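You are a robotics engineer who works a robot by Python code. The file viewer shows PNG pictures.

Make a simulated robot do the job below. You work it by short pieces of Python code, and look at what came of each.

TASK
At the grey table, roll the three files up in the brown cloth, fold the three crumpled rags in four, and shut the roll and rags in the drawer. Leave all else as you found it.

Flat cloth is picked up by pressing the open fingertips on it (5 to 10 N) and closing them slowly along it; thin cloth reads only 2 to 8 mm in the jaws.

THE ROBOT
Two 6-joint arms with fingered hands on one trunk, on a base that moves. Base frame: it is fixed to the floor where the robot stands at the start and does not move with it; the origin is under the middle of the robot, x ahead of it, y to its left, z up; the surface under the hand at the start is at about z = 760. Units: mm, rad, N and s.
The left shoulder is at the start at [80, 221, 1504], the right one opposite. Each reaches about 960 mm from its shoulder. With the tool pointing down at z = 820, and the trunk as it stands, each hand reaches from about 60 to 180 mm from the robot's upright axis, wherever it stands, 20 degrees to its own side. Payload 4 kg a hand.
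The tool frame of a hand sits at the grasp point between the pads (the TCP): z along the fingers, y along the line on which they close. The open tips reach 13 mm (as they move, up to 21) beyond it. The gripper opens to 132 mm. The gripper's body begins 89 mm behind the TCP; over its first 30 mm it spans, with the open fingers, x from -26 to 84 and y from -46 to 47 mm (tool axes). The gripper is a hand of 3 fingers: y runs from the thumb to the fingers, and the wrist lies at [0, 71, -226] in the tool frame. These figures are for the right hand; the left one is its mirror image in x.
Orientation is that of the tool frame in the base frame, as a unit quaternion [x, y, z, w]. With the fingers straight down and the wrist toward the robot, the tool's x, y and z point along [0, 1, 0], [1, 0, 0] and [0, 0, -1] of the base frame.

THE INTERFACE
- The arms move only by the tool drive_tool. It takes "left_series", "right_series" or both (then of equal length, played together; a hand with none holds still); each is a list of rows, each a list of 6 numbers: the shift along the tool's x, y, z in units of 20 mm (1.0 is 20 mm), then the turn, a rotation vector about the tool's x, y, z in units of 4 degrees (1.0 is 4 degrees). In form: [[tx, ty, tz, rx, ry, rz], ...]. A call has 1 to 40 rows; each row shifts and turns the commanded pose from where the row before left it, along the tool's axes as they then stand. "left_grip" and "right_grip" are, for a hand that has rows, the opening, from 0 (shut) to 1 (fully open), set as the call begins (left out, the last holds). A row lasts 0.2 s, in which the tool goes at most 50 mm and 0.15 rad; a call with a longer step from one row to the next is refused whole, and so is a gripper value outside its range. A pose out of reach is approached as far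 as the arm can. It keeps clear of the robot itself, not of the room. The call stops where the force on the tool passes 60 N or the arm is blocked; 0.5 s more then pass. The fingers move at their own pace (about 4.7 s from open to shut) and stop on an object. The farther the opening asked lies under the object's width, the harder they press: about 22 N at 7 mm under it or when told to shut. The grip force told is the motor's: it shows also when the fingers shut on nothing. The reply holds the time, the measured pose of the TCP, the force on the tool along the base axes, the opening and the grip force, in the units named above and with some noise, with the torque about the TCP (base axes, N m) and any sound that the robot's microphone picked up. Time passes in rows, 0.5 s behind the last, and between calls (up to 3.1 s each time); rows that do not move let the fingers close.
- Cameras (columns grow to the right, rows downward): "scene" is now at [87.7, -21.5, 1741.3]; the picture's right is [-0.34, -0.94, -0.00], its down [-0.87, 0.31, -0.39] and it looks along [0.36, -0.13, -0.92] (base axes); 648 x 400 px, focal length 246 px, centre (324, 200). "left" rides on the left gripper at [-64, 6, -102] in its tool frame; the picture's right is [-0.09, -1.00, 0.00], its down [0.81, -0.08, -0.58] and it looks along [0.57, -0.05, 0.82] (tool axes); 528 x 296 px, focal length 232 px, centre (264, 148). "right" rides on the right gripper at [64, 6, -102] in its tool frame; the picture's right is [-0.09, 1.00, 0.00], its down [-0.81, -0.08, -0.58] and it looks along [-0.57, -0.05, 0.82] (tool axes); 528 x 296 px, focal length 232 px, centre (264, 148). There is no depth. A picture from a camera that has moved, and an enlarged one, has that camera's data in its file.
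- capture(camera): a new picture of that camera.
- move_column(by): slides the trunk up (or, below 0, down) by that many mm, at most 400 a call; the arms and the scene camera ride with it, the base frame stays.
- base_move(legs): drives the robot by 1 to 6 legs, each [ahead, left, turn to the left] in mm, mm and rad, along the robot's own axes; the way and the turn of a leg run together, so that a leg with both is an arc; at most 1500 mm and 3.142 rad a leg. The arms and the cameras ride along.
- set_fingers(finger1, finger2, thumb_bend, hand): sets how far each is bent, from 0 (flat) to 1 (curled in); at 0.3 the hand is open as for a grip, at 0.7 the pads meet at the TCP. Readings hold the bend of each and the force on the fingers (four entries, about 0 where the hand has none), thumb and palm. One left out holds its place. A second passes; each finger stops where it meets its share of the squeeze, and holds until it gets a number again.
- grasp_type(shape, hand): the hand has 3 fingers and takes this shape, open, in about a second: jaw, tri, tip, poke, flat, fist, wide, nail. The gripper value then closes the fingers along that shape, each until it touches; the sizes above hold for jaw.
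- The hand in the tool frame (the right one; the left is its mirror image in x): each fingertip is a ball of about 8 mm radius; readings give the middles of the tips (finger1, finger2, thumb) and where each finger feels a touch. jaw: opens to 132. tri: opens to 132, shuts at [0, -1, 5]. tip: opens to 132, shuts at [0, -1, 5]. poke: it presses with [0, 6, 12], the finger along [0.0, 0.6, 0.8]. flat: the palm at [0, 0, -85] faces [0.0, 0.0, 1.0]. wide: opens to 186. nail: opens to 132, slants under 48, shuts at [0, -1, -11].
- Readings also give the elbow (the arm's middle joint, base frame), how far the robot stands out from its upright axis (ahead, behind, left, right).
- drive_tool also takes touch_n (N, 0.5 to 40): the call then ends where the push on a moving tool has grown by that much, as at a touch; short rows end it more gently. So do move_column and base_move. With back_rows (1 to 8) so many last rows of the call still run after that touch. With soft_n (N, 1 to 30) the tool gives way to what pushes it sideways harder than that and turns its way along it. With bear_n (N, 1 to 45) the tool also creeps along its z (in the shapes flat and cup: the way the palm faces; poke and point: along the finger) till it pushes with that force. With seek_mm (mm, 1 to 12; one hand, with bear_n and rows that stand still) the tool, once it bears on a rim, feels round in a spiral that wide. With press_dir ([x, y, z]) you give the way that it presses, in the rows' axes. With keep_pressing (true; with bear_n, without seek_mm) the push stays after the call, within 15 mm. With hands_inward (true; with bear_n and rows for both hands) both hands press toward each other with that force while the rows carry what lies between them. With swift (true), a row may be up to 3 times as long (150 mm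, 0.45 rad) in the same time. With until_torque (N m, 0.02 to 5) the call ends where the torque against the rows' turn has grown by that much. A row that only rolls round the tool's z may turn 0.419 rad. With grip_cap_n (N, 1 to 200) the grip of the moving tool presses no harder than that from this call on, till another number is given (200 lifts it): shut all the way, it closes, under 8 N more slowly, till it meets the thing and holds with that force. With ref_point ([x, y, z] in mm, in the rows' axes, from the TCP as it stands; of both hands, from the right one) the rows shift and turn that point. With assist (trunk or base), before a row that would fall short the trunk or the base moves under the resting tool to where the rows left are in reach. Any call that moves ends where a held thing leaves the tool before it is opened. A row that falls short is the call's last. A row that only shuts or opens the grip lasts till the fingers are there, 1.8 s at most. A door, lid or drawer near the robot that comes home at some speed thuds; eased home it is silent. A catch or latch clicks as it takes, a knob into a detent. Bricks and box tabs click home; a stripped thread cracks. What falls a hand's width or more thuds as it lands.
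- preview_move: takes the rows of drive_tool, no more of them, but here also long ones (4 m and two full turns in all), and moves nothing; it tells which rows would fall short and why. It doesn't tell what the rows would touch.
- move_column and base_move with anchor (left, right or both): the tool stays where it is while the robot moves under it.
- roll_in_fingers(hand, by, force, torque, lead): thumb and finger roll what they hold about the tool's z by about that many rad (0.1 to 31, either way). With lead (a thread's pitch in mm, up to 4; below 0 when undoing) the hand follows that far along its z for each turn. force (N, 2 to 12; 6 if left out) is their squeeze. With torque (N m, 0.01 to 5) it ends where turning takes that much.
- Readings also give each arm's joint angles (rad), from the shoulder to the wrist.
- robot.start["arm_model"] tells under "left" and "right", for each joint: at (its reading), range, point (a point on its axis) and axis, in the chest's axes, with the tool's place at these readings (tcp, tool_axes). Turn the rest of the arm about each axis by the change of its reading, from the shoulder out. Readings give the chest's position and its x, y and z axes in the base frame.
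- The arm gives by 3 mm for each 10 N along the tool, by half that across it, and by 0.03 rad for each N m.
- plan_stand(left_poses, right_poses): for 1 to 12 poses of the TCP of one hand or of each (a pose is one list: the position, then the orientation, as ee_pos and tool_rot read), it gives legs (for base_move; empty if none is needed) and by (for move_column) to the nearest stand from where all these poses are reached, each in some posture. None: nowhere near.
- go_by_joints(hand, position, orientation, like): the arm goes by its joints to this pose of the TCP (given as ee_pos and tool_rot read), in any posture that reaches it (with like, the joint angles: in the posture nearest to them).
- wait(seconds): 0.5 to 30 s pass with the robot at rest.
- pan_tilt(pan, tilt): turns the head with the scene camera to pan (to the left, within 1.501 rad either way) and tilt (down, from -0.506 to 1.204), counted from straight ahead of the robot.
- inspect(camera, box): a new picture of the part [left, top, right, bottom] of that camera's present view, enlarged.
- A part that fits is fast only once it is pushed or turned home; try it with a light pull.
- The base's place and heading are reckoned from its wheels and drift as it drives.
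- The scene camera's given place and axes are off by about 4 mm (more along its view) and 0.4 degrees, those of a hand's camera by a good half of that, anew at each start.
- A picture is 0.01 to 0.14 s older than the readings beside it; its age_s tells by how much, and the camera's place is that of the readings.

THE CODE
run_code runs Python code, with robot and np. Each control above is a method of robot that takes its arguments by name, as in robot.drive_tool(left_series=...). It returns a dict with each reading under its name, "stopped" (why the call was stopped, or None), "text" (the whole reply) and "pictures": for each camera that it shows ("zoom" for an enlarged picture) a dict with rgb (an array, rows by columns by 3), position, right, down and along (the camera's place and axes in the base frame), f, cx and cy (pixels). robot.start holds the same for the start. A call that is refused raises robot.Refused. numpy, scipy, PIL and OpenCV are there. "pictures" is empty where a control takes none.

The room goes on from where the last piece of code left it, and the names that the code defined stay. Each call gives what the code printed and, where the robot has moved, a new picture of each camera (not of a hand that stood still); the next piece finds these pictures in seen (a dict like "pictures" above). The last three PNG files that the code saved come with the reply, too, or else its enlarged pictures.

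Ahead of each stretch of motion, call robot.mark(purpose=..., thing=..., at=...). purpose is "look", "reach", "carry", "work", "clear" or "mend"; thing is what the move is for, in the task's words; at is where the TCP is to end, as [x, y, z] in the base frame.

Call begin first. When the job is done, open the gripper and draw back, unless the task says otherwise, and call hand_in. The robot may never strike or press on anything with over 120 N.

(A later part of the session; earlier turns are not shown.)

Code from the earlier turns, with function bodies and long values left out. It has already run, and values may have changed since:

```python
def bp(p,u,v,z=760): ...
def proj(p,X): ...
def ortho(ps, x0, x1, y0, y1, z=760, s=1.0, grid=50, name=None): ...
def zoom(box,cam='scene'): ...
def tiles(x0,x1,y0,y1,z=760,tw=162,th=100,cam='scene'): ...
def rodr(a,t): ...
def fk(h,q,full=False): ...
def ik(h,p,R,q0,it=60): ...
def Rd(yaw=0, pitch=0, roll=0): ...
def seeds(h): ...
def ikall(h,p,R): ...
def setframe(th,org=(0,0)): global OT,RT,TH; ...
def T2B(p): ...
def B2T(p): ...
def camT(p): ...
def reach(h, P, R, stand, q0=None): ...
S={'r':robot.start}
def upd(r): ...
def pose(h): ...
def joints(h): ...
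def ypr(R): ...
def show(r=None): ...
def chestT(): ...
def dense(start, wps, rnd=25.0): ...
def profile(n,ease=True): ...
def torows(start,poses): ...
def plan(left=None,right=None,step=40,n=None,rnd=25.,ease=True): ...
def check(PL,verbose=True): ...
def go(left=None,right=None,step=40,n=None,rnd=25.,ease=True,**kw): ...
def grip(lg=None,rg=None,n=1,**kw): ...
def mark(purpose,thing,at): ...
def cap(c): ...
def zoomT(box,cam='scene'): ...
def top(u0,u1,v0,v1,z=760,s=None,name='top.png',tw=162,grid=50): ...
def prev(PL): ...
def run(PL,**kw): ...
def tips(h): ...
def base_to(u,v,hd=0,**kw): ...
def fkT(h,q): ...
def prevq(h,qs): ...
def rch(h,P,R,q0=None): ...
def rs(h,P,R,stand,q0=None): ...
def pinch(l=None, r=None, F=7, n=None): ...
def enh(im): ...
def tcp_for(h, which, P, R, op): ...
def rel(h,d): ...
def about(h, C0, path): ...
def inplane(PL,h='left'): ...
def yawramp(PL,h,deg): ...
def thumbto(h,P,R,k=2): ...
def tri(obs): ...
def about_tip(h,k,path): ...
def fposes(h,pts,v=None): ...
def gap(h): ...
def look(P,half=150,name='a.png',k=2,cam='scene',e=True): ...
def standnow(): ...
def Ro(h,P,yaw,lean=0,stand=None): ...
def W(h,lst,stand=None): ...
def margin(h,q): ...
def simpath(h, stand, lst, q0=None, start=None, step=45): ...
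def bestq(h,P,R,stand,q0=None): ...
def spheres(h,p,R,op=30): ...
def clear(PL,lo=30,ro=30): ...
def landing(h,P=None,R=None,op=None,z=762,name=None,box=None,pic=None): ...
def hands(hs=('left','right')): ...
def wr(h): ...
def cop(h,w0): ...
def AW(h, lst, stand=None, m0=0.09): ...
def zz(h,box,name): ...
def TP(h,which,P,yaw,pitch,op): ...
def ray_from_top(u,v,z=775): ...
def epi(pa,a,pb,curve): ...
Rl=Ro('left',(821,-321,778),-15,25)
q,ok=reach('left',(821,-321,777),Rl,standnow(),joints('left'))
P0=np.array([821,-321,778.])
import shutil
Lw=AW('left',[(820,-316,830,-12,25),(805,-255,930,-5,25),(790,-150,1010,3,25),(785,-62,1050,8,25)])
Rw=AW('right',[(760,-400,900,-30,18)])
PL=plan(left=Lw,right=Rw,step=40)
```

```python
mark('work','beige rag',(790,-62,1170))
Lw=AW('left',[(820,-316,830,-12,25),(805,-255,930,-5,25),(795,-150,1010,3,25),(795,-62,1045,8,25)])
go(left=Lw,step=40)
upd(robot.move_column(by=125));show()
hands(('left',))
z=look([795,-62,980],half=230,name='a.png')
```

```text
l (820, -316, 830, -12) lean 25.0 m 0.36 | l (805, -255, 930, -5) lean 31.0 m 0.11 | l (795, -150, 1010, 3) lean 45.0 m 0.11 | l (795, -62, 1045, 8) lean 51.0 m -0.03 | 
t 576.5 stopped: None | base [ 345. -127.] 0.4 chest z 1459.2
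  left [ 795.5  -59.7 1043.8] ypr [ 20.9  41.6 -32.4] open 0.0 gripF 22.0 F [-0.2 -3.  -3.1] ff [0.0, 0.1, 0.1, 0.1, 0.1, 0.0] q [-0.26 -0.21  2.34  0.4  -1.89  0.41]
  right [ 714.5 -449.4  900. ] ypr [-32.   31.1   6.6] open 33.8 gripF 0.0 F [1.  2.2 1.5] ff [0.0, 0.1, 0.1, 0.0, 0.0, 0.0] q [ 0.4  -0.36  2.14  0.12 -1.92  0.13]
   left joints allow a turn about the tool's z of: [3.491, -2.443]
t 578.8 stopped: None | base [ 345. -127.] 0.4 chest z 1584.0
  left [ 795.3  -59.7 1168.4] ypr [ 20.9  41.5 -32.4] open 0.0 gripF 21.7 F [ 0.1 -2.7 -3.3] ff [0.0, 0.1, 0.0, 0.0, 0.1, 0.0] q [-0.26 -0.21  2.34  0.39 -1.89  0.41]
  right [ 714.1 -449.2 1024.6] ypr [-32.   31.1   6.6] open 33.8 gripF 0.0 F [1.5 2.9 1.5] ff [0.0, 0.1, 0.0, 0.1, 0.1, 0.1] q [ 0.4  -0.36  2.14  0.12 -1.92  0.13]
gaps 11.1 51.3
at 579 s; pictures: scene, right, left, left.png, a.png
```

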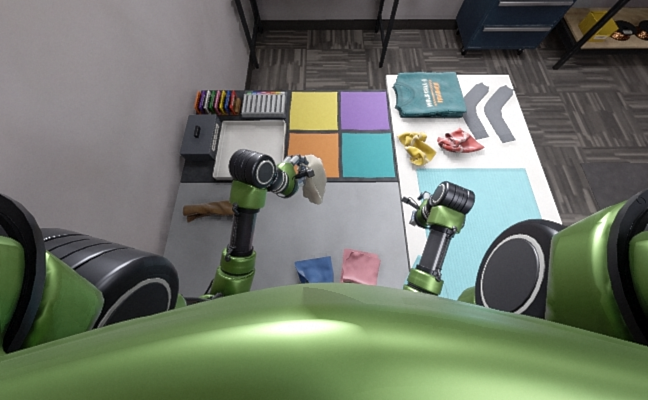

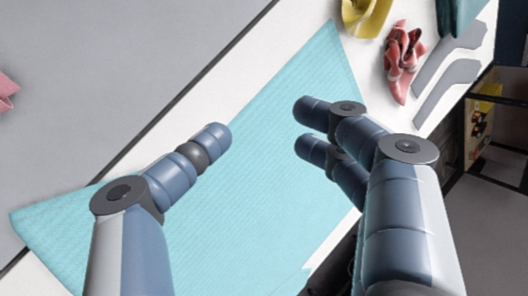

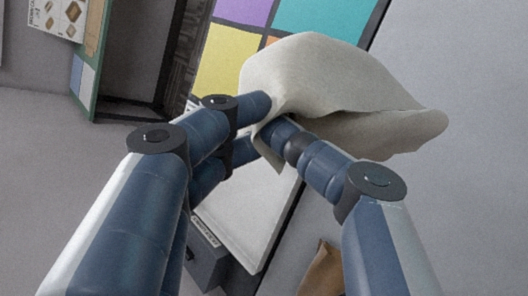

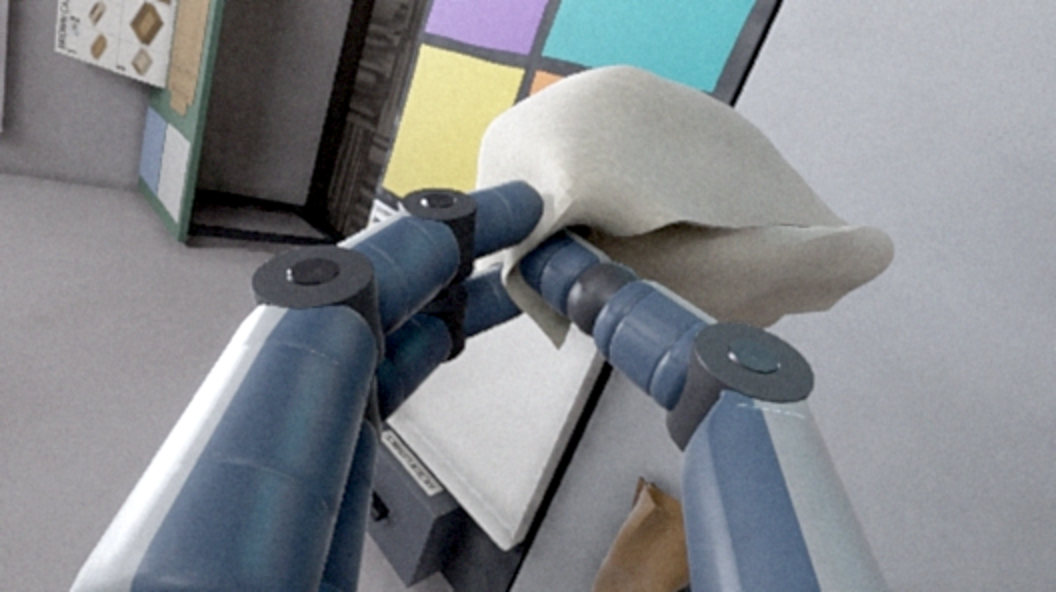

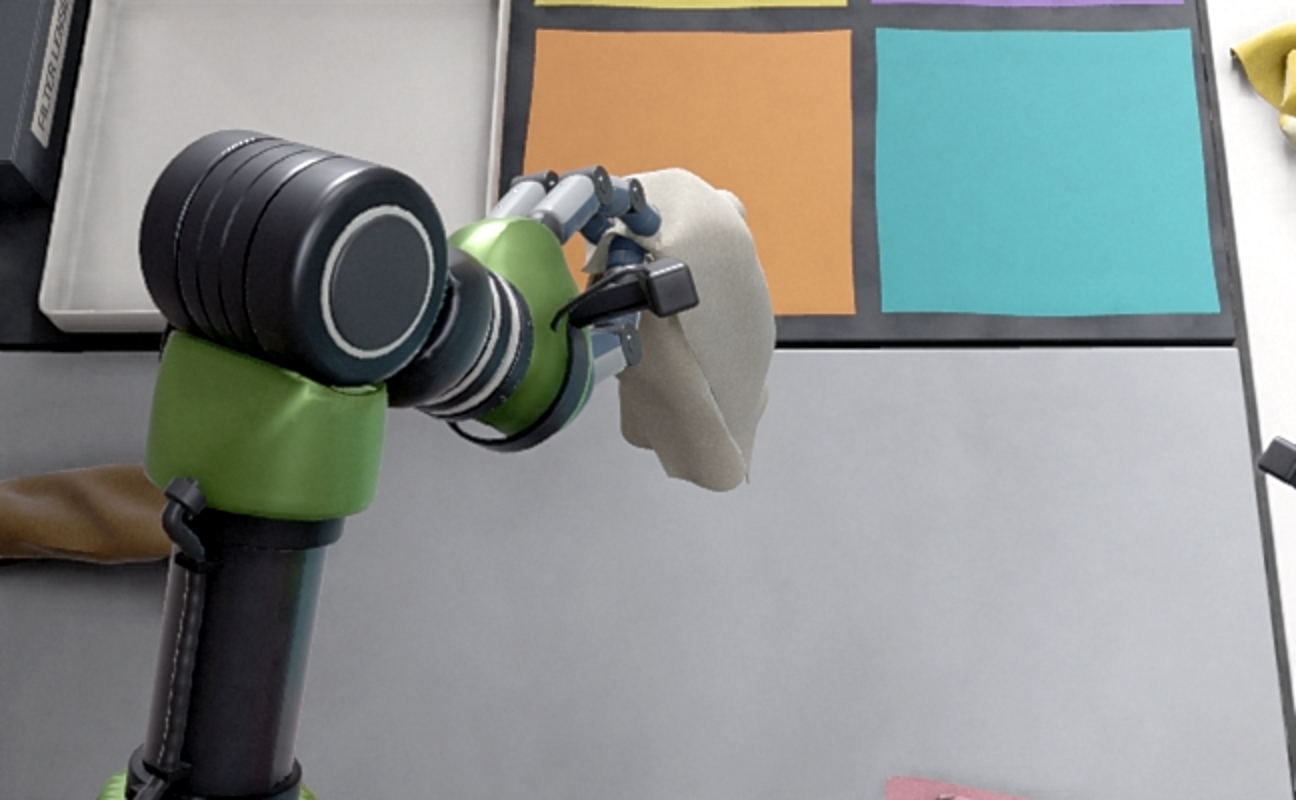

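```python
mark('carry','beige rag',(592,197,1168))
base_to(141,130)
print(S['r'].get('left elbow'),[k for k in S['r'].keys()])
zl=zz('left',[250,20,460,180],'l2.png')
z=look([600,175,960],half=110,name='a.png')
```

```text
t 581.8 stopped: None | base [137. 133.] 0.0 chest z 1584.1
  left [ 586.6  197.8 1168.8] ypr [ 20.4  41.6 -32.5] open 0.0 gripF 22.0 F [-0.  -2.7 -3.9] ff [0.0, 0.0, 0.0, 0.0, 0.0, 0.0] q [-0.26 -0.21  2.34  0.39 -1.89  0.41]
  right [ 501.8 -190.7 1025.7] ypr [-32.5  31.2   6.6] open 33.8 gripF 0.1 F [0.9 2.1 1.6] ff [0.1, 0.0, 0.0, 0.1, 0.1, 0.0] q [ 0.4  -0.36  2.14  0.12 -1.92  0.13]
None ['stopped', 'text', 'time', 'left_ee_pos', 'left_tool_rot', 'left_contact_force', 'left_ft_torque', 'left_opening', 'left_grip_force', 'left_shape', 'left_bend', 'left_finger forces', 'left_fingertips', 'left_joint angles', 'left_elbow', 'right_ee_pos', 'right_tool_rot', 'right_contact_force', 'right_ft_torque', 'right_opening', 'right_grip_force', 'right_shape', 'right_bend', 'right_finger forces', 'right_fingertips', 'right_joint angles', 'right_elbow', 'trunk travel left (down, up)', 'robot x, y, heading', 'stands out', 'chest position', 'chest axes', 'head pan, tilt', 'pictures']
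at 582 s; pictures: scene, right, left, l2.png, a.png
```

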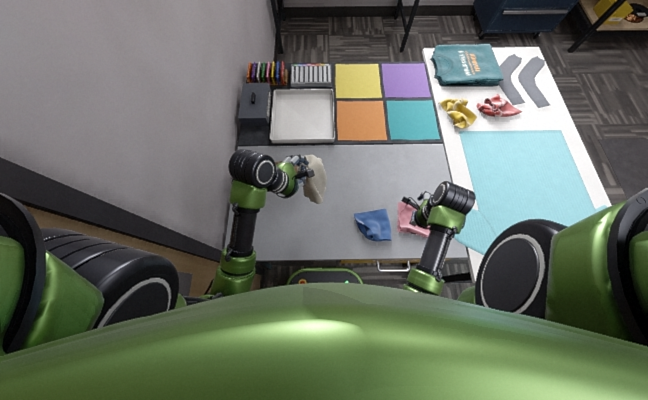

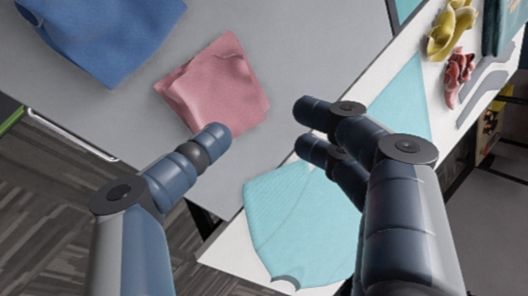

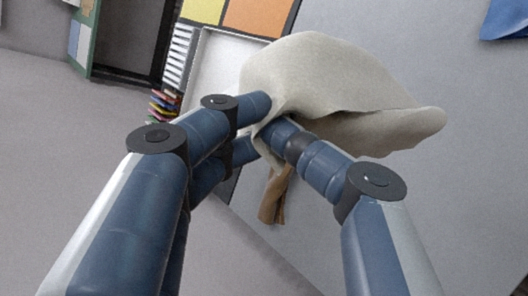

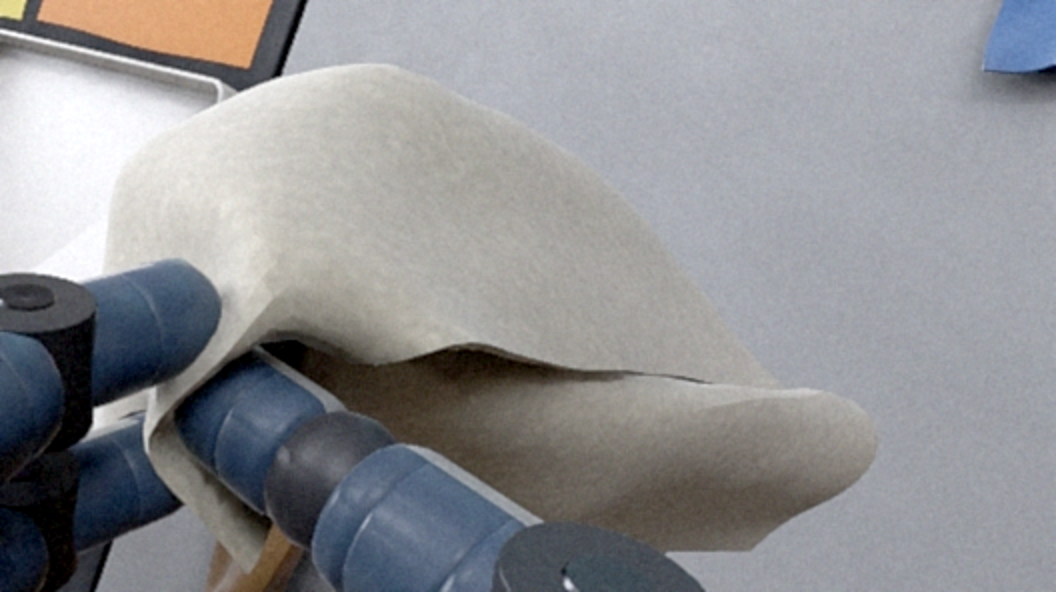

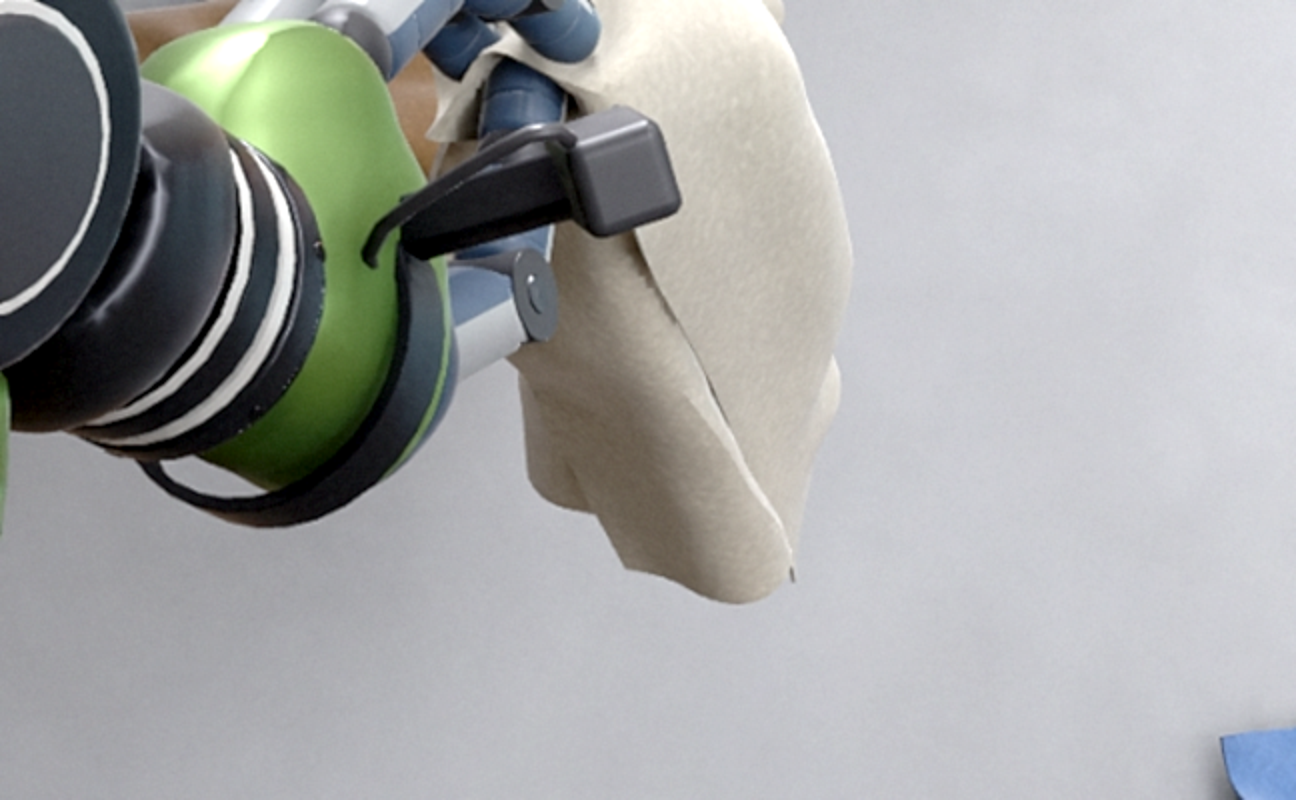

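```python
best=None
for P,yw,pt in (((580,30,920),-80,-55),((560,30,920),-70,-55),((560,30,900),-70,-65),((540,40,900),-60,-65)):
    R=Rd(yw,pt);q,ok=reach('right',P,R,standnow(),joints('right'))
    c=np.array(P)+R@np.array([64,6,-102.]);pic=dict(position=c,right=R@np.array([-.09,1,0]),down=R@np.array([-.81,-.08,-.58]),along=R@np.array([-.57,-.05,.82]),f=232,cx=264,cy=148)
    print(P,yw,pt,ok,np.round(q,2),round(float(margin('right',q)),2),np.round(c),[np.round(proj(pic,X)).tolist() for X in ((580,180,1000),(570,165,900),(600,190,790),(640,190,900))])
```

```text
(580, 30, 920) -80 -55 False [ 0.26  0.47  0.31  1.31 -1.93  0.74] 0.02 [658. -45. 974.] [[61.0, 69.0], [197.0, 58.0], [276.0, 1.0], [167.0, -41.0]]
(560, 30, 920) -70 -55 False [ 0.23  0.54  0.19  1.19 -2.01  0.67] -0.1 [650. -30. 974.] [[17.0, 0.0], [189.0, 6.0], [285.0, -55.0], [155.0, -136.0]]
(560, 30, 900) -70 -65 False [ 0.25  0.57  0.03  1.22 -2.    0.58] -0.25 [653. -37. 938.] [[30.0, -0.0], [191.0, 5.0], [302.0, -60.0], [158.0, -137.0]]
(540, 40, 900) -60 -65 False [ 0.19  0.59  0.03  1.13 -1.99  0.56] -0.25 [643. -10. 938.] [[-43.0, -87.0], [186.0, -56.0], [331.0, -137.0], [138.0, -312.0]]
at 582 s; pictures: none, as the robot has not moved
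```

```python
import itertools
def campic(h,P,R):
    s=1 if h=='right' else -1
    return dict(position=np.array(P)+R@np.array([64*s,6,-102.]),right=R@np.array([-.09,s*1.,0]),down=R@np.array([-.81*s,-.08,-.58]),along=R@np.array([-.57*s,-.05,.82]),f=232,cx=264,cy=148)
res=[];st=standnow();q0=joints('right')
tg=np.array([[580,175,960.],[575,165,890],[600,190,820]])
for u,v,zz_ in itertools.product((440,500,560,620),(-10,40,90),(900,950,1000)):
  for az,ln,sp in itertools.product((20,45,70,90),(40,55,70),(-30,0,30,60,90,120)):
    # tool z toward azimuth az, leaning ln; spin sp: 0 = camera on top, 90 = camera at the left
    zt=np.array([np.cos(np.radians(az))*np.sin(np.radians(ln)),np.sin(np.radians(az))*np.sin(np.radians(ln)),-np.cos(np.radians(ln))])
    lf=np.array([-np.sin(np.radians(az)),np.cos(np.radians(az)),0]);up=np.cross(zt,lf);up*=np.sign(up[2])
    for sg in (1,-1):
        x=up*np.cos(np.radians(sp))+sg*lf*np.sin(np.radians(sp));R=np.c_[x,np.cross(zt,x),zt]
        pic=campic('right',(u,v,zz_),R);d=tg-pic['position']
        if (d@pic['along']).min()<50: continue
        px=proj(pic,tg)
        if px[:,0].min()<20 or px[:,0].max()>508 or px[:,1].min()<8 or px[:,1].max()>125: continue
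        el=np.degrees(np.arcsin(-d[1,2]/np.linalg.norm(d[1])))
        if el>42 or np.hypot(u-585,v-185)<105: continue
        q,ok=reach('right',(u,v,zz_),R,st,q0)
        if ok and margin('right',q)>0.08: res.append((round(el),(u,v,zz_),az,ln,sg*sp,np.round(q,2).tolist(),np.round(px).tolist()))
res.sort(key=lambda r:r[0]);print(len(res))
for r in res[:25]:print(r)
```

```text
311
(2, (500, -10, 900), 70, 70, -120, [0.65, -0.02, 0.7, 1.77, -1.75, 1.2], [[177.0, 106.0], [221.0, 72.0], [252.0, 25.0]])
(4, (440, 40, 900), 45, 70, 120, [-0.23, -0.64, 1.6, 0.02, -0.3, -0.89], [[354.0, 102.0], [302.0, 77.0], [261.0, 47.0]])
(4, (440, 90, 900), 20, 70, 120, [-1.34, -0.47, 1.54, -0.74, -1.16, 1.01], [[376.0, 81.0], [312.0, 55.0], [269.0, 9.0]])
(4, (560, -10, 900), 70, 70, 120, [0.36, -0.19, 1.34, 0.74, -0.92, -2.29], [[382.0, 67.0], [325.0, 34.0], [270.0, 18.0]])
(4, (560, -10, 900), 90, 70, 120, [0.36, -0.01, 1.16, 0.74, -1.13, -2.57], [[346.0, 115.0], [297.0, 84.0], [247.0, 71.0]])
(4, (620, -10, 900), 90, 70, 120, [0.3, 0.16, 0.95, 0.76, -1.07, -2.55], [[379.0, 70.0], [325.0, 35.0], [266.0, 27.0]])
(5, (500, 40, 900), 45, 70, 120, [-0.12, -0.51, 1.56, 0.2, -0.39, -1.14], [[382.0, 76.0], [316.0, 45.0], [265.0, 12.0]])
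(5, (500, 90, 900), 45, 70, 120, [-0.48, -0.48, 1.54, -0.36, -0.43, -0.34], [[360.0, 117.0], [291.0, 85.0], [241.0, 45.0]])
(5, (560, 40, 900), 70, 70, 120, [0.17, -0.22, 1.37, 0.71, -0.8, -2.12], [[376.0, 90.0], [310.0, 53.0], [250.0, 32.0]])
(5, (620, 40, 900), 90, 70, 120, [0.18, 0.12, 1.0, 0.76, -1.0, -2.45], [[385.0, 78.0], [320.0, 35.0], [251.0, 26.0]])
(9, (500, -10, 900), 90, 70, 90, [0.38, -0.09, 1.27, 0.49, -1.41, -2.08], [[367.0, 115.0], [308.0, 111.0], [265.0, 115.0]])
(9, (500, 40, 900), 45, 70, -90, [0.34, -0.22, 0.84, 2.13, -1.61, 0.56], [[166.0, 113.0], [231.0, 99.0], [278.0, 77.0]])
(10, (440, 90, 900), 20, 55, 120, [-1.14, -0.47, 1.69, -0.48, -1.27, 0.59], [[415.0, 106.0], [346.0, 75.0], [309.0, 31.0]])
(10, (500, -10, 900), 70, 70, 90, [0.43, -0.25, 1.42, 0.55, -1.27, -1.85], [[377.0, 54.0], [312.0, 56.0], [266.0, 61.0]])
(10, (500, 90, 900), 45, 70, -90, [-0.07, -0.23, 0.85, 2.47, -1.44, 0.4], [[153.0, 92.0], [234.0, 75.0], [289.0, 54.0]])
(10, (560, -10, 900), 70, 55, 120, [0.2, -0.24, 1.53, 0.33, -0.93, -1.94], [[425.0, 92.0], [362.0, 55.0], [311.0, 40.0]])
(10, (560, -10, 900), 90, 70, 90, [0.32, 0.07, 1.1, 0.51, -1.37, -2.04], [[376.0, 66.0], [309.0, 64.0], [262.0, 76.0]])
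(10, (620, -10, 900), 90, 55, 120, [0.2, 0.06, 1.22, 0.44, -1.05, -2.31], [[421.0, 96.0], [363.0, 56.0], [306.0, 48.0]])
(11, (440, 90, 900), 20, 70, 90, [-1.16, -0.54, 1.6, -0.55, -0.76, 1.16], [[387.0, 14.0], [306.0, 29.0], [250.0, 12.0]])
(11, (440, 90, 900), 45, 70, 90, [-0.43, -0.58, 1.62, 0.33, -0.57, -0.59], [[373.0, 92.0], [304.0, 96.0], [257.0, 82.0]])
(11, (500, 40, 900), 45, 55, 120, [-0.28, -0.5, 1.7, -0.19, -0.77, -0.76], [[421.0, 101.0], [350.0, 64.0], [305.0, 34.0]])
(11, (500, 40, 900), 70, 70, 90, [0.23, -0.29, 1.45, 0.57, -1.16, -1.68], [[375.0, 84.0], [303.0, 85.0], [255.0, 85.0]])
(11, (560, -10, 950), 70, 70, -120, [0.52, -0.05, 0.96, 1.88, -1.6, 1.41], [[239.0, 117.0], [284.0, 84.0], [310.0, 37.0]])
(12, (560, 40, 900), 70, 55, 120, [0.01, -0.25, 1.54, 0.24, -0.88, -1.71], [[411.0, 115.0], [340.0, 71.0], [288.0, 51.0]])
(12, (560, 40, 900), 90, 70, 90, [0.18, 0.03, 1.14, 0.53, -1.32, -1.93], [[377.0, 82.0], [299.0, 79.0], [247.0, 90.0]])
at 582 s; pictures: none, as the robot has not moved
```

```python
def Rs(az,ln,sp):
    zt=np.array([np.cos(np.radians(az))*np.sin(np.radians(ln)),np.sin(np.radians(az))*np.sin(np.radians(ln)),-np.cos(np.radians(ln))])
    lf=np.array([-np.sin(np.radians(az)),np.cos(np.radians(az)),0]);up=np.cross(zt,lf);up*=np.sign(up[2])
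    x=up*np.cos(np.radians(sp))+lf*np.sin(np.radians(sp));return np.c_[x,np.cross(zt,x),zt]
P=np.array([570,20,925.]);R=Rs(80,62,88)
pic=campic('right',P,R);print(np.round(proj(pic,tg)),np.round(pic['position']))
PL=plan(right=[(P,R)],step=45);print(len(PL['right']),prev(PL),clear(PL,0,34))
mark('reach','beige rag',P)
run(PL)
hands(('right',))
zr=zz('right',[180,0,440,150],'r2.png')
z=look([590,175,920],half=70,name='a.png')
```

```text
[[380.  32.]
 [299.  34.]
 [254.  49.]] [492. -54. 980.]
16 [] [273 269 266 266 267 267 268 269 272 272 264 256 249 242 237 235]
t 589.6 stopped: None | base [137. 133.] 0.0 chest z 1584.1
  left [ 587.8  196.8 1168.6] ypr [ 20.4  41.5 -32.4] open 0.0 gripF 22.1 F [-0.2 -2.8 -3.8] ff [0.1, 0.0, 0.0, 0.0, 0.1, 0.1] q [-0.26 -0.22  2.34  0.39 -1.89  0.41]
  right [571.   18.3 924.1] ypr [75.7 62.1  4. ] open 33.8 gripF 0.1 F [2.4 6.5 3.7] ff [0.0, 0.0, 0.0, 0.1, 0.1, 0.0] q [ 0.18 -0.08  1.42  0.39 -1.38 -1.64]
   right joints allow a turn about the tool's z of: [1.396, -1.047]
gaps 11.4 51.3
at 590 s; pictures: scene, right, right.png, r2.png, a.png
```

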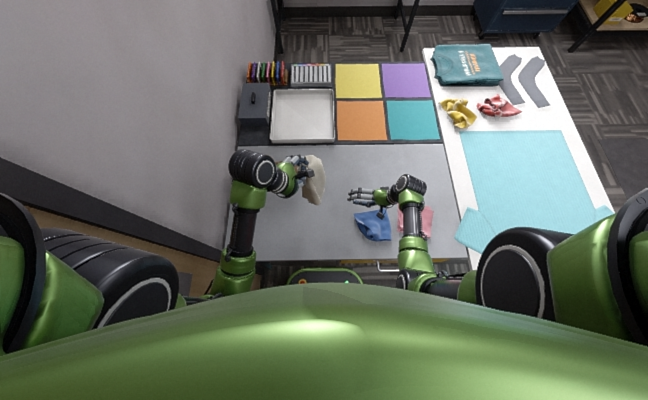

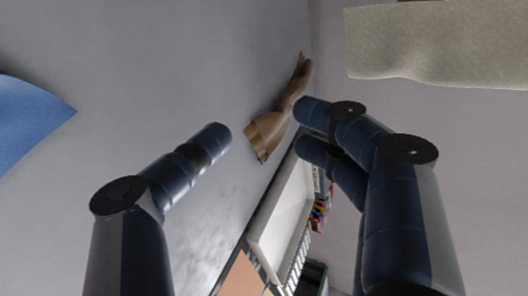

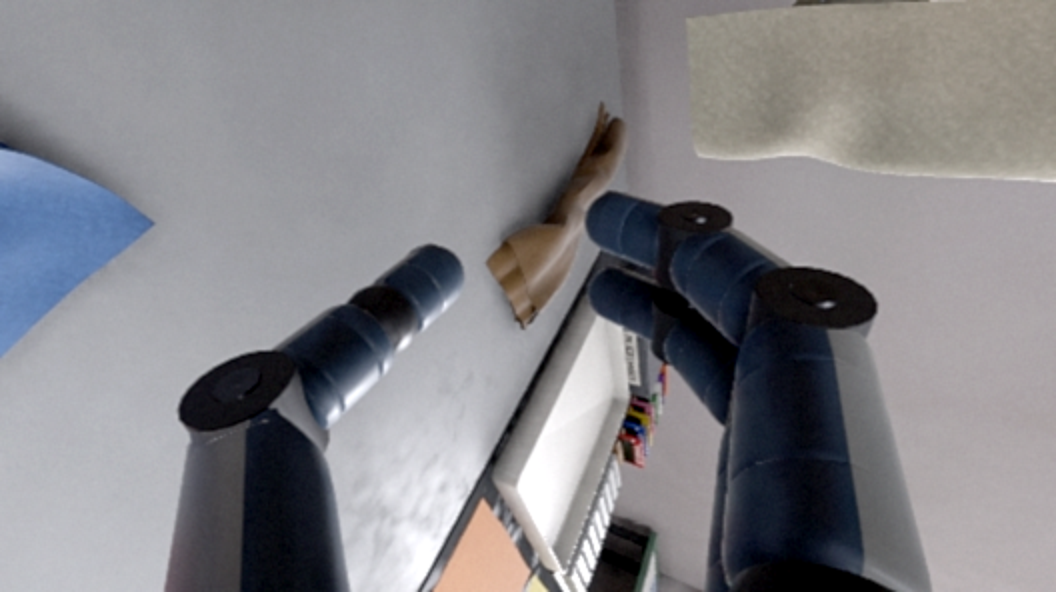

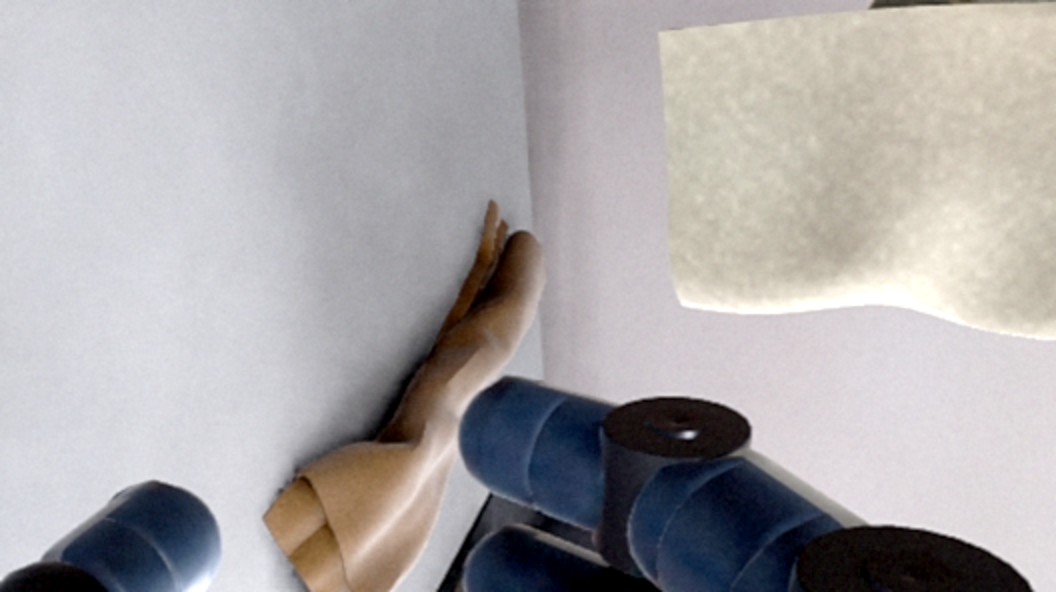

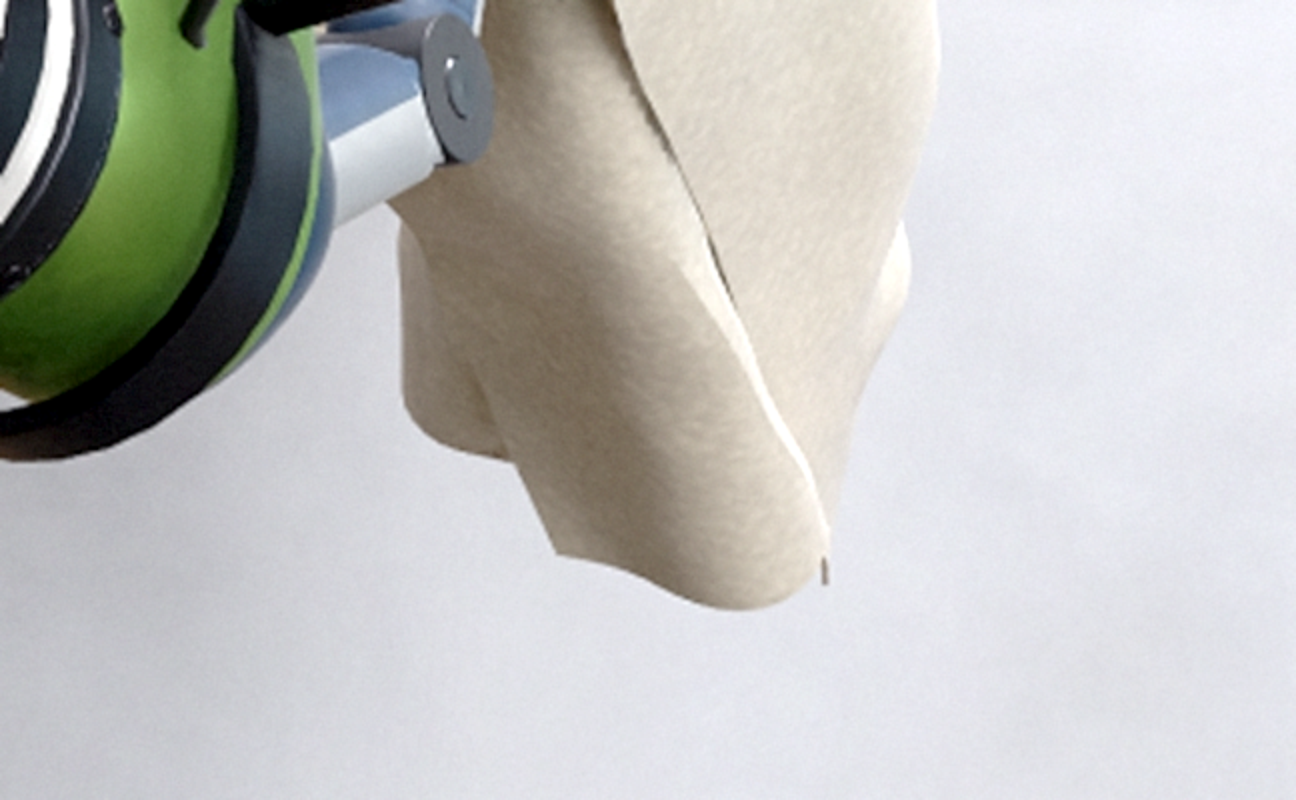

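```python
Rp=S['right_pic']
F=tri([(z,825/2,584/2),(Rp,686/2,18/2)]);print('F',F)
zl=zz('left',[370,80,460,170],'l2.png')
for a in ((700,16),(740,12),(790,8),(850,4),(950,1)):
    print(a,epi(Rp,a,z,[(825,584),(824,556),(800,450),(735,305),(680,170),(615,0)]))
for a in ((688,50),(692,100),(697,155),(750,160),(810,157),(870,171),(1000,178)):
    print(a,epi(Rp,a,z,[(825,584),(830,530),(845,470),(860,400),(905,305),(910,250),(900,220),(938,70),(938,0)]))
print('lobe bottom',epi(Rp,(795,3),z,[(700,603),(745,610),(790,595),(820,565),(826,535),(800,460)]))
print('G?',tri([(z,557/2,554/2),(zl,0,0)]) if False else '')
zr=zz('right',[330,0,450,60],'r2.png')
```

```text
F (array([551.1, 144.6, 934.9]), [0.0, 0.0])
(700, 16) (array([550.9, 144.6, 939.9]), [0.0, 0.0])
(740, 12) (array([550.9, 145. , 953.7]), [0.0, 0.0])
(790, 8) (array([551.3, 146.1, 969.7]), [0.0, 0.0])
(850, 4) (array([552.2, 147.5, 987.4]), [0.0, 0.0])
(950, 1) (array([ 555.2,  152.1, 1014.7]), [0.1, 0.1])
(688, 50) (array([562.2, 143.4, 936.2]), [0.0, 0.0])
(692, 100) (array([580.1, 139.3, 939.2]), [0.1, 0.1])
(697, 155) (array([600. , 130.7, 943.8]), [0.0, 0.0])
(750, 160) (array([600.9, 129.9, 964.7]), [0.0, 0.0])
(810, 157) (array([599.3, 131.2, 985.5]), [0.0, 0.0])
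(870, 171) (array([ 602.4,  128.4, 1005.3]), [0.0, 0.0])
(1000, 178) (array([ 601.2,  125.7, 1040.3]), [0.0, 0.0])
lobe bottom (array([549.6, 145.1, 971. ]), [0.0, 0.0])
G?
at 590 s; pictures: l2.png, r2.png
```

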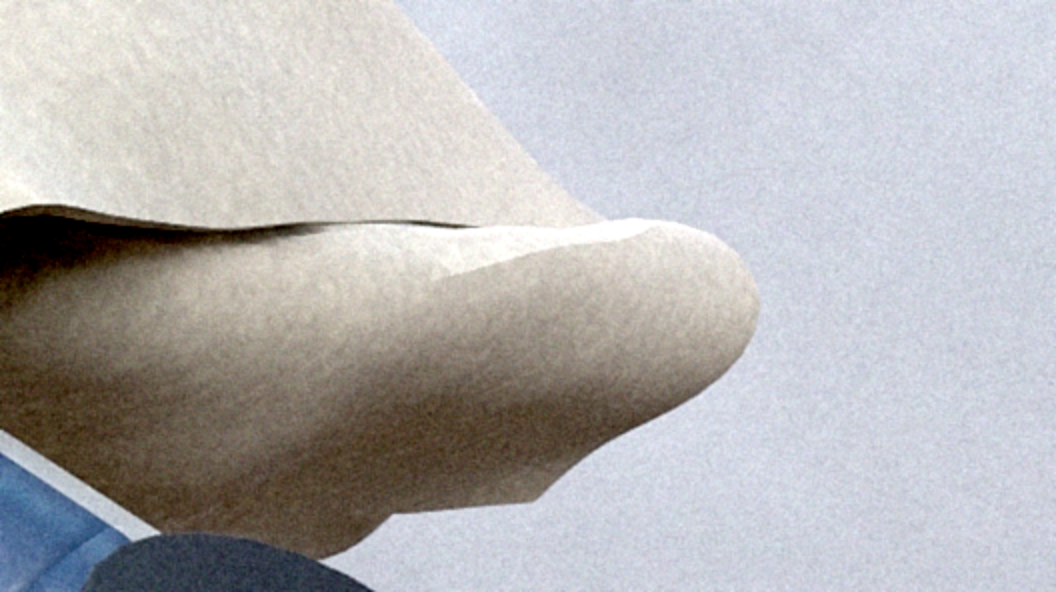

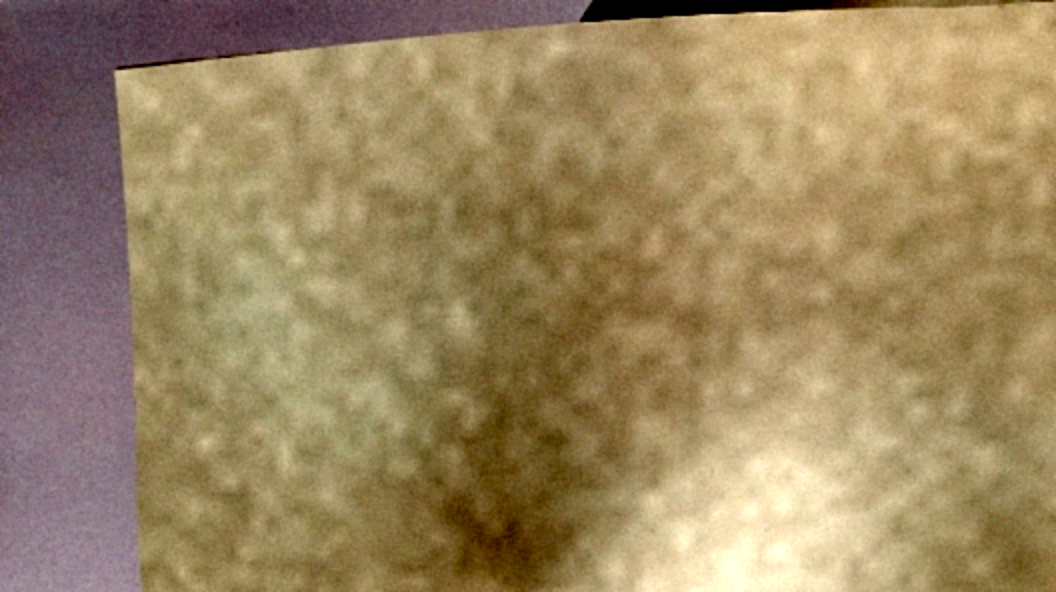

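```python
G0=np.array([565,143,953.]);q0=joints('right')
for az in (-10,5,20,35):
  for ln in (60,72,85):
    R=Rs(az,ln,0);out=[]
    for P in (G0,G0-R[:,2]*50):
        q,ok=reach('right',P,R,standnow(),q0);out.append((ok,np.round(q,2).tolist(),round(float(margin('right',q)),2)))
    print(az,ln,out)
```

```text
-10 60 [(True, [-0.93, -0.29, 1.52, 1.81, 0.32, 0.24], 0.79), (True, [-1.11, -0.35, 1.65, 1.9, 0.5, 0.2], 0.66)]
-10 72 [(False, [-1.6, 2.16, 0.03, 2.86, -2.01, -2.88], -0.25), (False, [-1.87, 1.96, 0.03, 2.86, -2.01, -2.39], -0.25)]
-10 85 [(False, [-1.45, -0.27, 0.78, 2.86, -1.21, -1.94], 0.0), (False, [-1.85, 2.16, 0.03, 2.86, -2.01, -2.65], -0.25)]
5 60 [(True, [-0.73, -0.35, 1.57, 1.24, -0.13, 0.64], 0.74), (True, [-0.87, -0.46, 1.72, -0.11, -0.08, 2.04], 0.59)]
5 72 [(False, [-0.79, -0.33, 1.41, 2.86, -0.25, -1.28], 0.0), (False, [-1.32, -0.41, 1.22, 2.86, -0.67, -2.2], 0.0)]
5 85 [(False, [-0.84, -0.25, 1.13, 2.86, -0.62, -1.58], 0.0), (False, [-1.22, -0.34, 1.05, 2.86, -0.88, -1.88], 0.0)]
20 60 [(True, [-0.47, -0.36, 1.57, 1.39, -0.6, 0.3], 0.59), (True, [-0.5, -0.49, 1.74, 1.35, -0.58, 0.36], 0.58)]
20 72 [(True, [-0.48, -0.34, 1.42, 1.89, -0.6, -0.33], 0.6), (True, [-0.53, -0.47, 1.55, 1.92, -0.57, -0.35], 0.65)]
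20 85 [(True, [-0.49, -0.27, 1.18, 2.3, -0.78, -0.88], 0.57), (True, [-0.54, -0.39, 1.27, 2.38, -0.77, -0.95], 0.49)]
35 60 [(True, [-0.25, -0.3, 1.53, 1.3, -1.05, 0.18], 0.37), (True, [-0.18, -0.42, 1.7, 1.27, -1.13, 0.2], 0.3)]
35 72 [(True, [-0.22, -0.28, 1.37, 1.56, -1.06, -0.21], 0.34), (True, [-0.12, -0.41, 1.51, 1.51, -1.15, -0.2], 0.24)]
35 85 [(True, [-0.21, -0.21, 1.13, 1.81, -1.16, -0.63], 0.33), (True, [-0.09, -0.32, 1.23, 1.73, -1.26, -0.62], 0.21)]
at 590 s; pictures: none, as the robot has not moved
```

```python
Rg=Rs(23,74,0)
pre=np.array([527,138,960.])
PL=plan(right=[(np.array([520,85,950.]),Rs(42,68,30)),(pre,Rg)],step=45);print(len(PL['right']),prev(PL),clear(PL,0,40))
mark('reach','beige rag',G0)
run(PL,rg=40)
hands(('right',))
z=look([550,150,950],half=70,name='a.png')
print(np.round(tips('right')))
```

```text
18 [] [234 231 229 226 223 220 218 213 202 192 182 173 166 159 152 146 141 139]
t 593.9 stopped: None | base [137. 133.] 0.0 chest z 1584.1
  left [ 587.4  197.  1168.6] ypr [ 20.4  41.5 -32.4] open 0.0 gripF 22.1 F [ 0.3 -2.9 -3.4] ff [0.0, 0.1, 0.0, 0.1, 0.0, 0.0] q [-0.26 -0.21  2.34  0.39 -1.89  0.41]
  right [527.3 138.5 960. ] ypr [-67.2   0.1  73.9] open 39.5 gripF 0.0 F [0.  0.3 1.9] ff [0.0, 0.1, 0.0, 0.0, 0.0, 0.1] q [-0.51 -0.42  1.47  1.94 -0.64 -0.41]
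   right joints allow a turn about the tool's z of: [0.698, -4.887]
gaps 11.4 57.3
[[547. 116. 969.]
 [540. 113. 948.]
 [520. 167. 959.]]
at 594 s; pictures: scene, right, right.png, a.png
```

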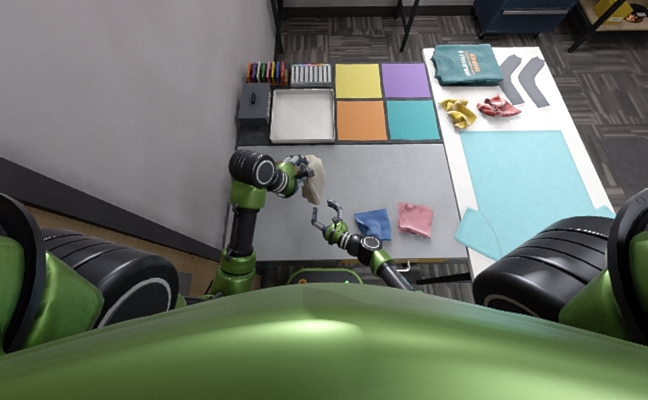

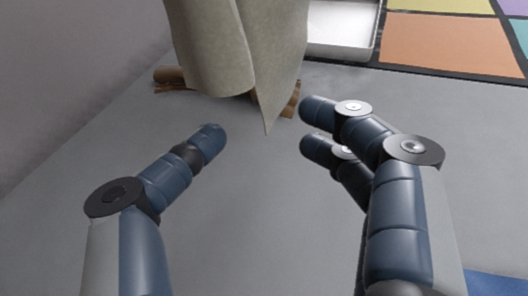

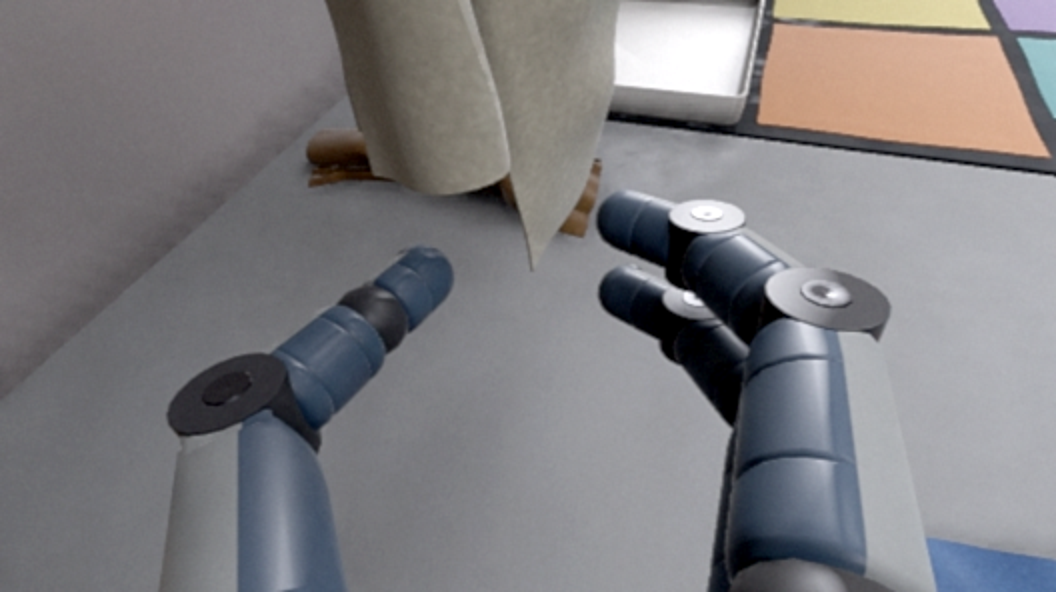

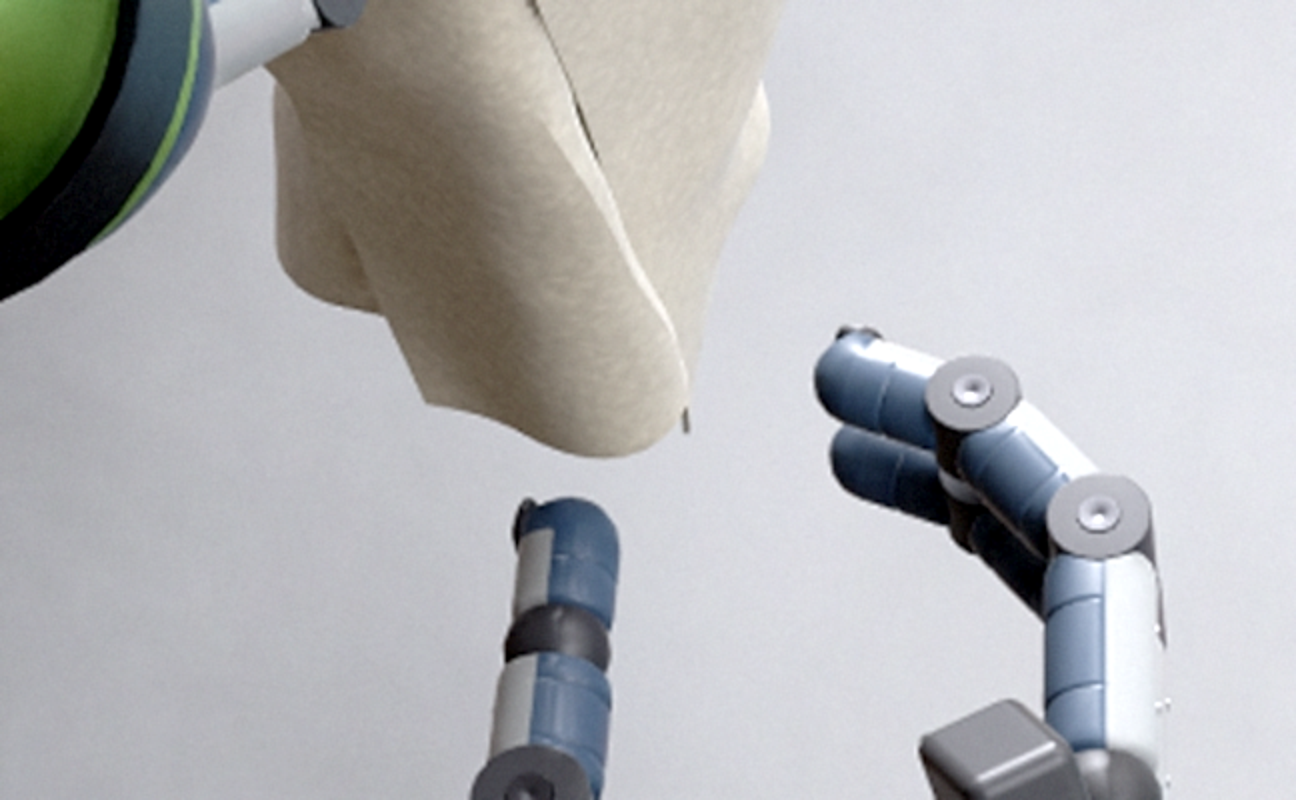

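```python
F2=tri([(Rp,686/2,18/2),(S['right_pic'],534/2,269/2)]);print(F2)
tgt=F2[0]+np.array([18,-2,17])-Rg[:,2]*4.7;print(tgt)
go(right=[(tgt,Rg)],n=4)
grip(rg=0,n=9)
hands(('right',))
z=look([560,150,950],half=70,name='a.png')
```

```text
(array([551.2, 147.8, 933.5]), [1.1, 1.1])
[565.04122353 144.03470412 951.79549557]
t 595.2 stopped: None | base [137. 133.] 0.0 chest z 1584.1
  left [ 587.8  197.  1168.5] ypr [ 20.4  41.5 -32.4] open 0.0 gripF 21.8 F [ 0.  -3.  -3.5] ff [0.1, 0.1, 0.1, 0.0, 0.0, 0.0] q [-0.26 -0.21  2.34  0.39 -1.89  0.41]
  right [565.1 143.7 951.8] ypr [-67.1  -0.1  73.9] open 39.5 gripF 0.0 F [-0.6 -0.   1.7] ff [0.0, 0.0, 0.0, 0.0, 0.0, 0.0] q [-0.44 -0.33  1.38  1.87 -0.7  -0.37]
   right joints allow a turn about the tool's z of: [0.873, -4.712]
t 598.1 stopped: None | base [137. 133.] 0.0 chest z 1584.1
  left [ 587.6  197.  1168.6] ypr [ 20.4  41.5 -32.4] open 0.0 gripF 22.1 F [ 0.3 -2.8 -4. ] ff [0.0, 0.0, 0.0, 0.0, 0.1, 0.0] q [-0.26 -0.21  2.34  0.39 -1.89  0.41]
  right [565.2 143.7 951.9] ypr [-67.1   0.1  73.9] open 0.0 gripF 21.5 F [-0.2  1.2  2.1] ff [0.0, 0.0, 0.1, 0.0, 0.0, 0.0] q [-0.44 -0.33  1.38  1.87 -0.7  -0.37]
   right joints allow a turn about the tool's z of: [0.873, -4.712]
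gaps 11.4 9.4
at 598 s; pictures: scene, right, right.png, a.png
```

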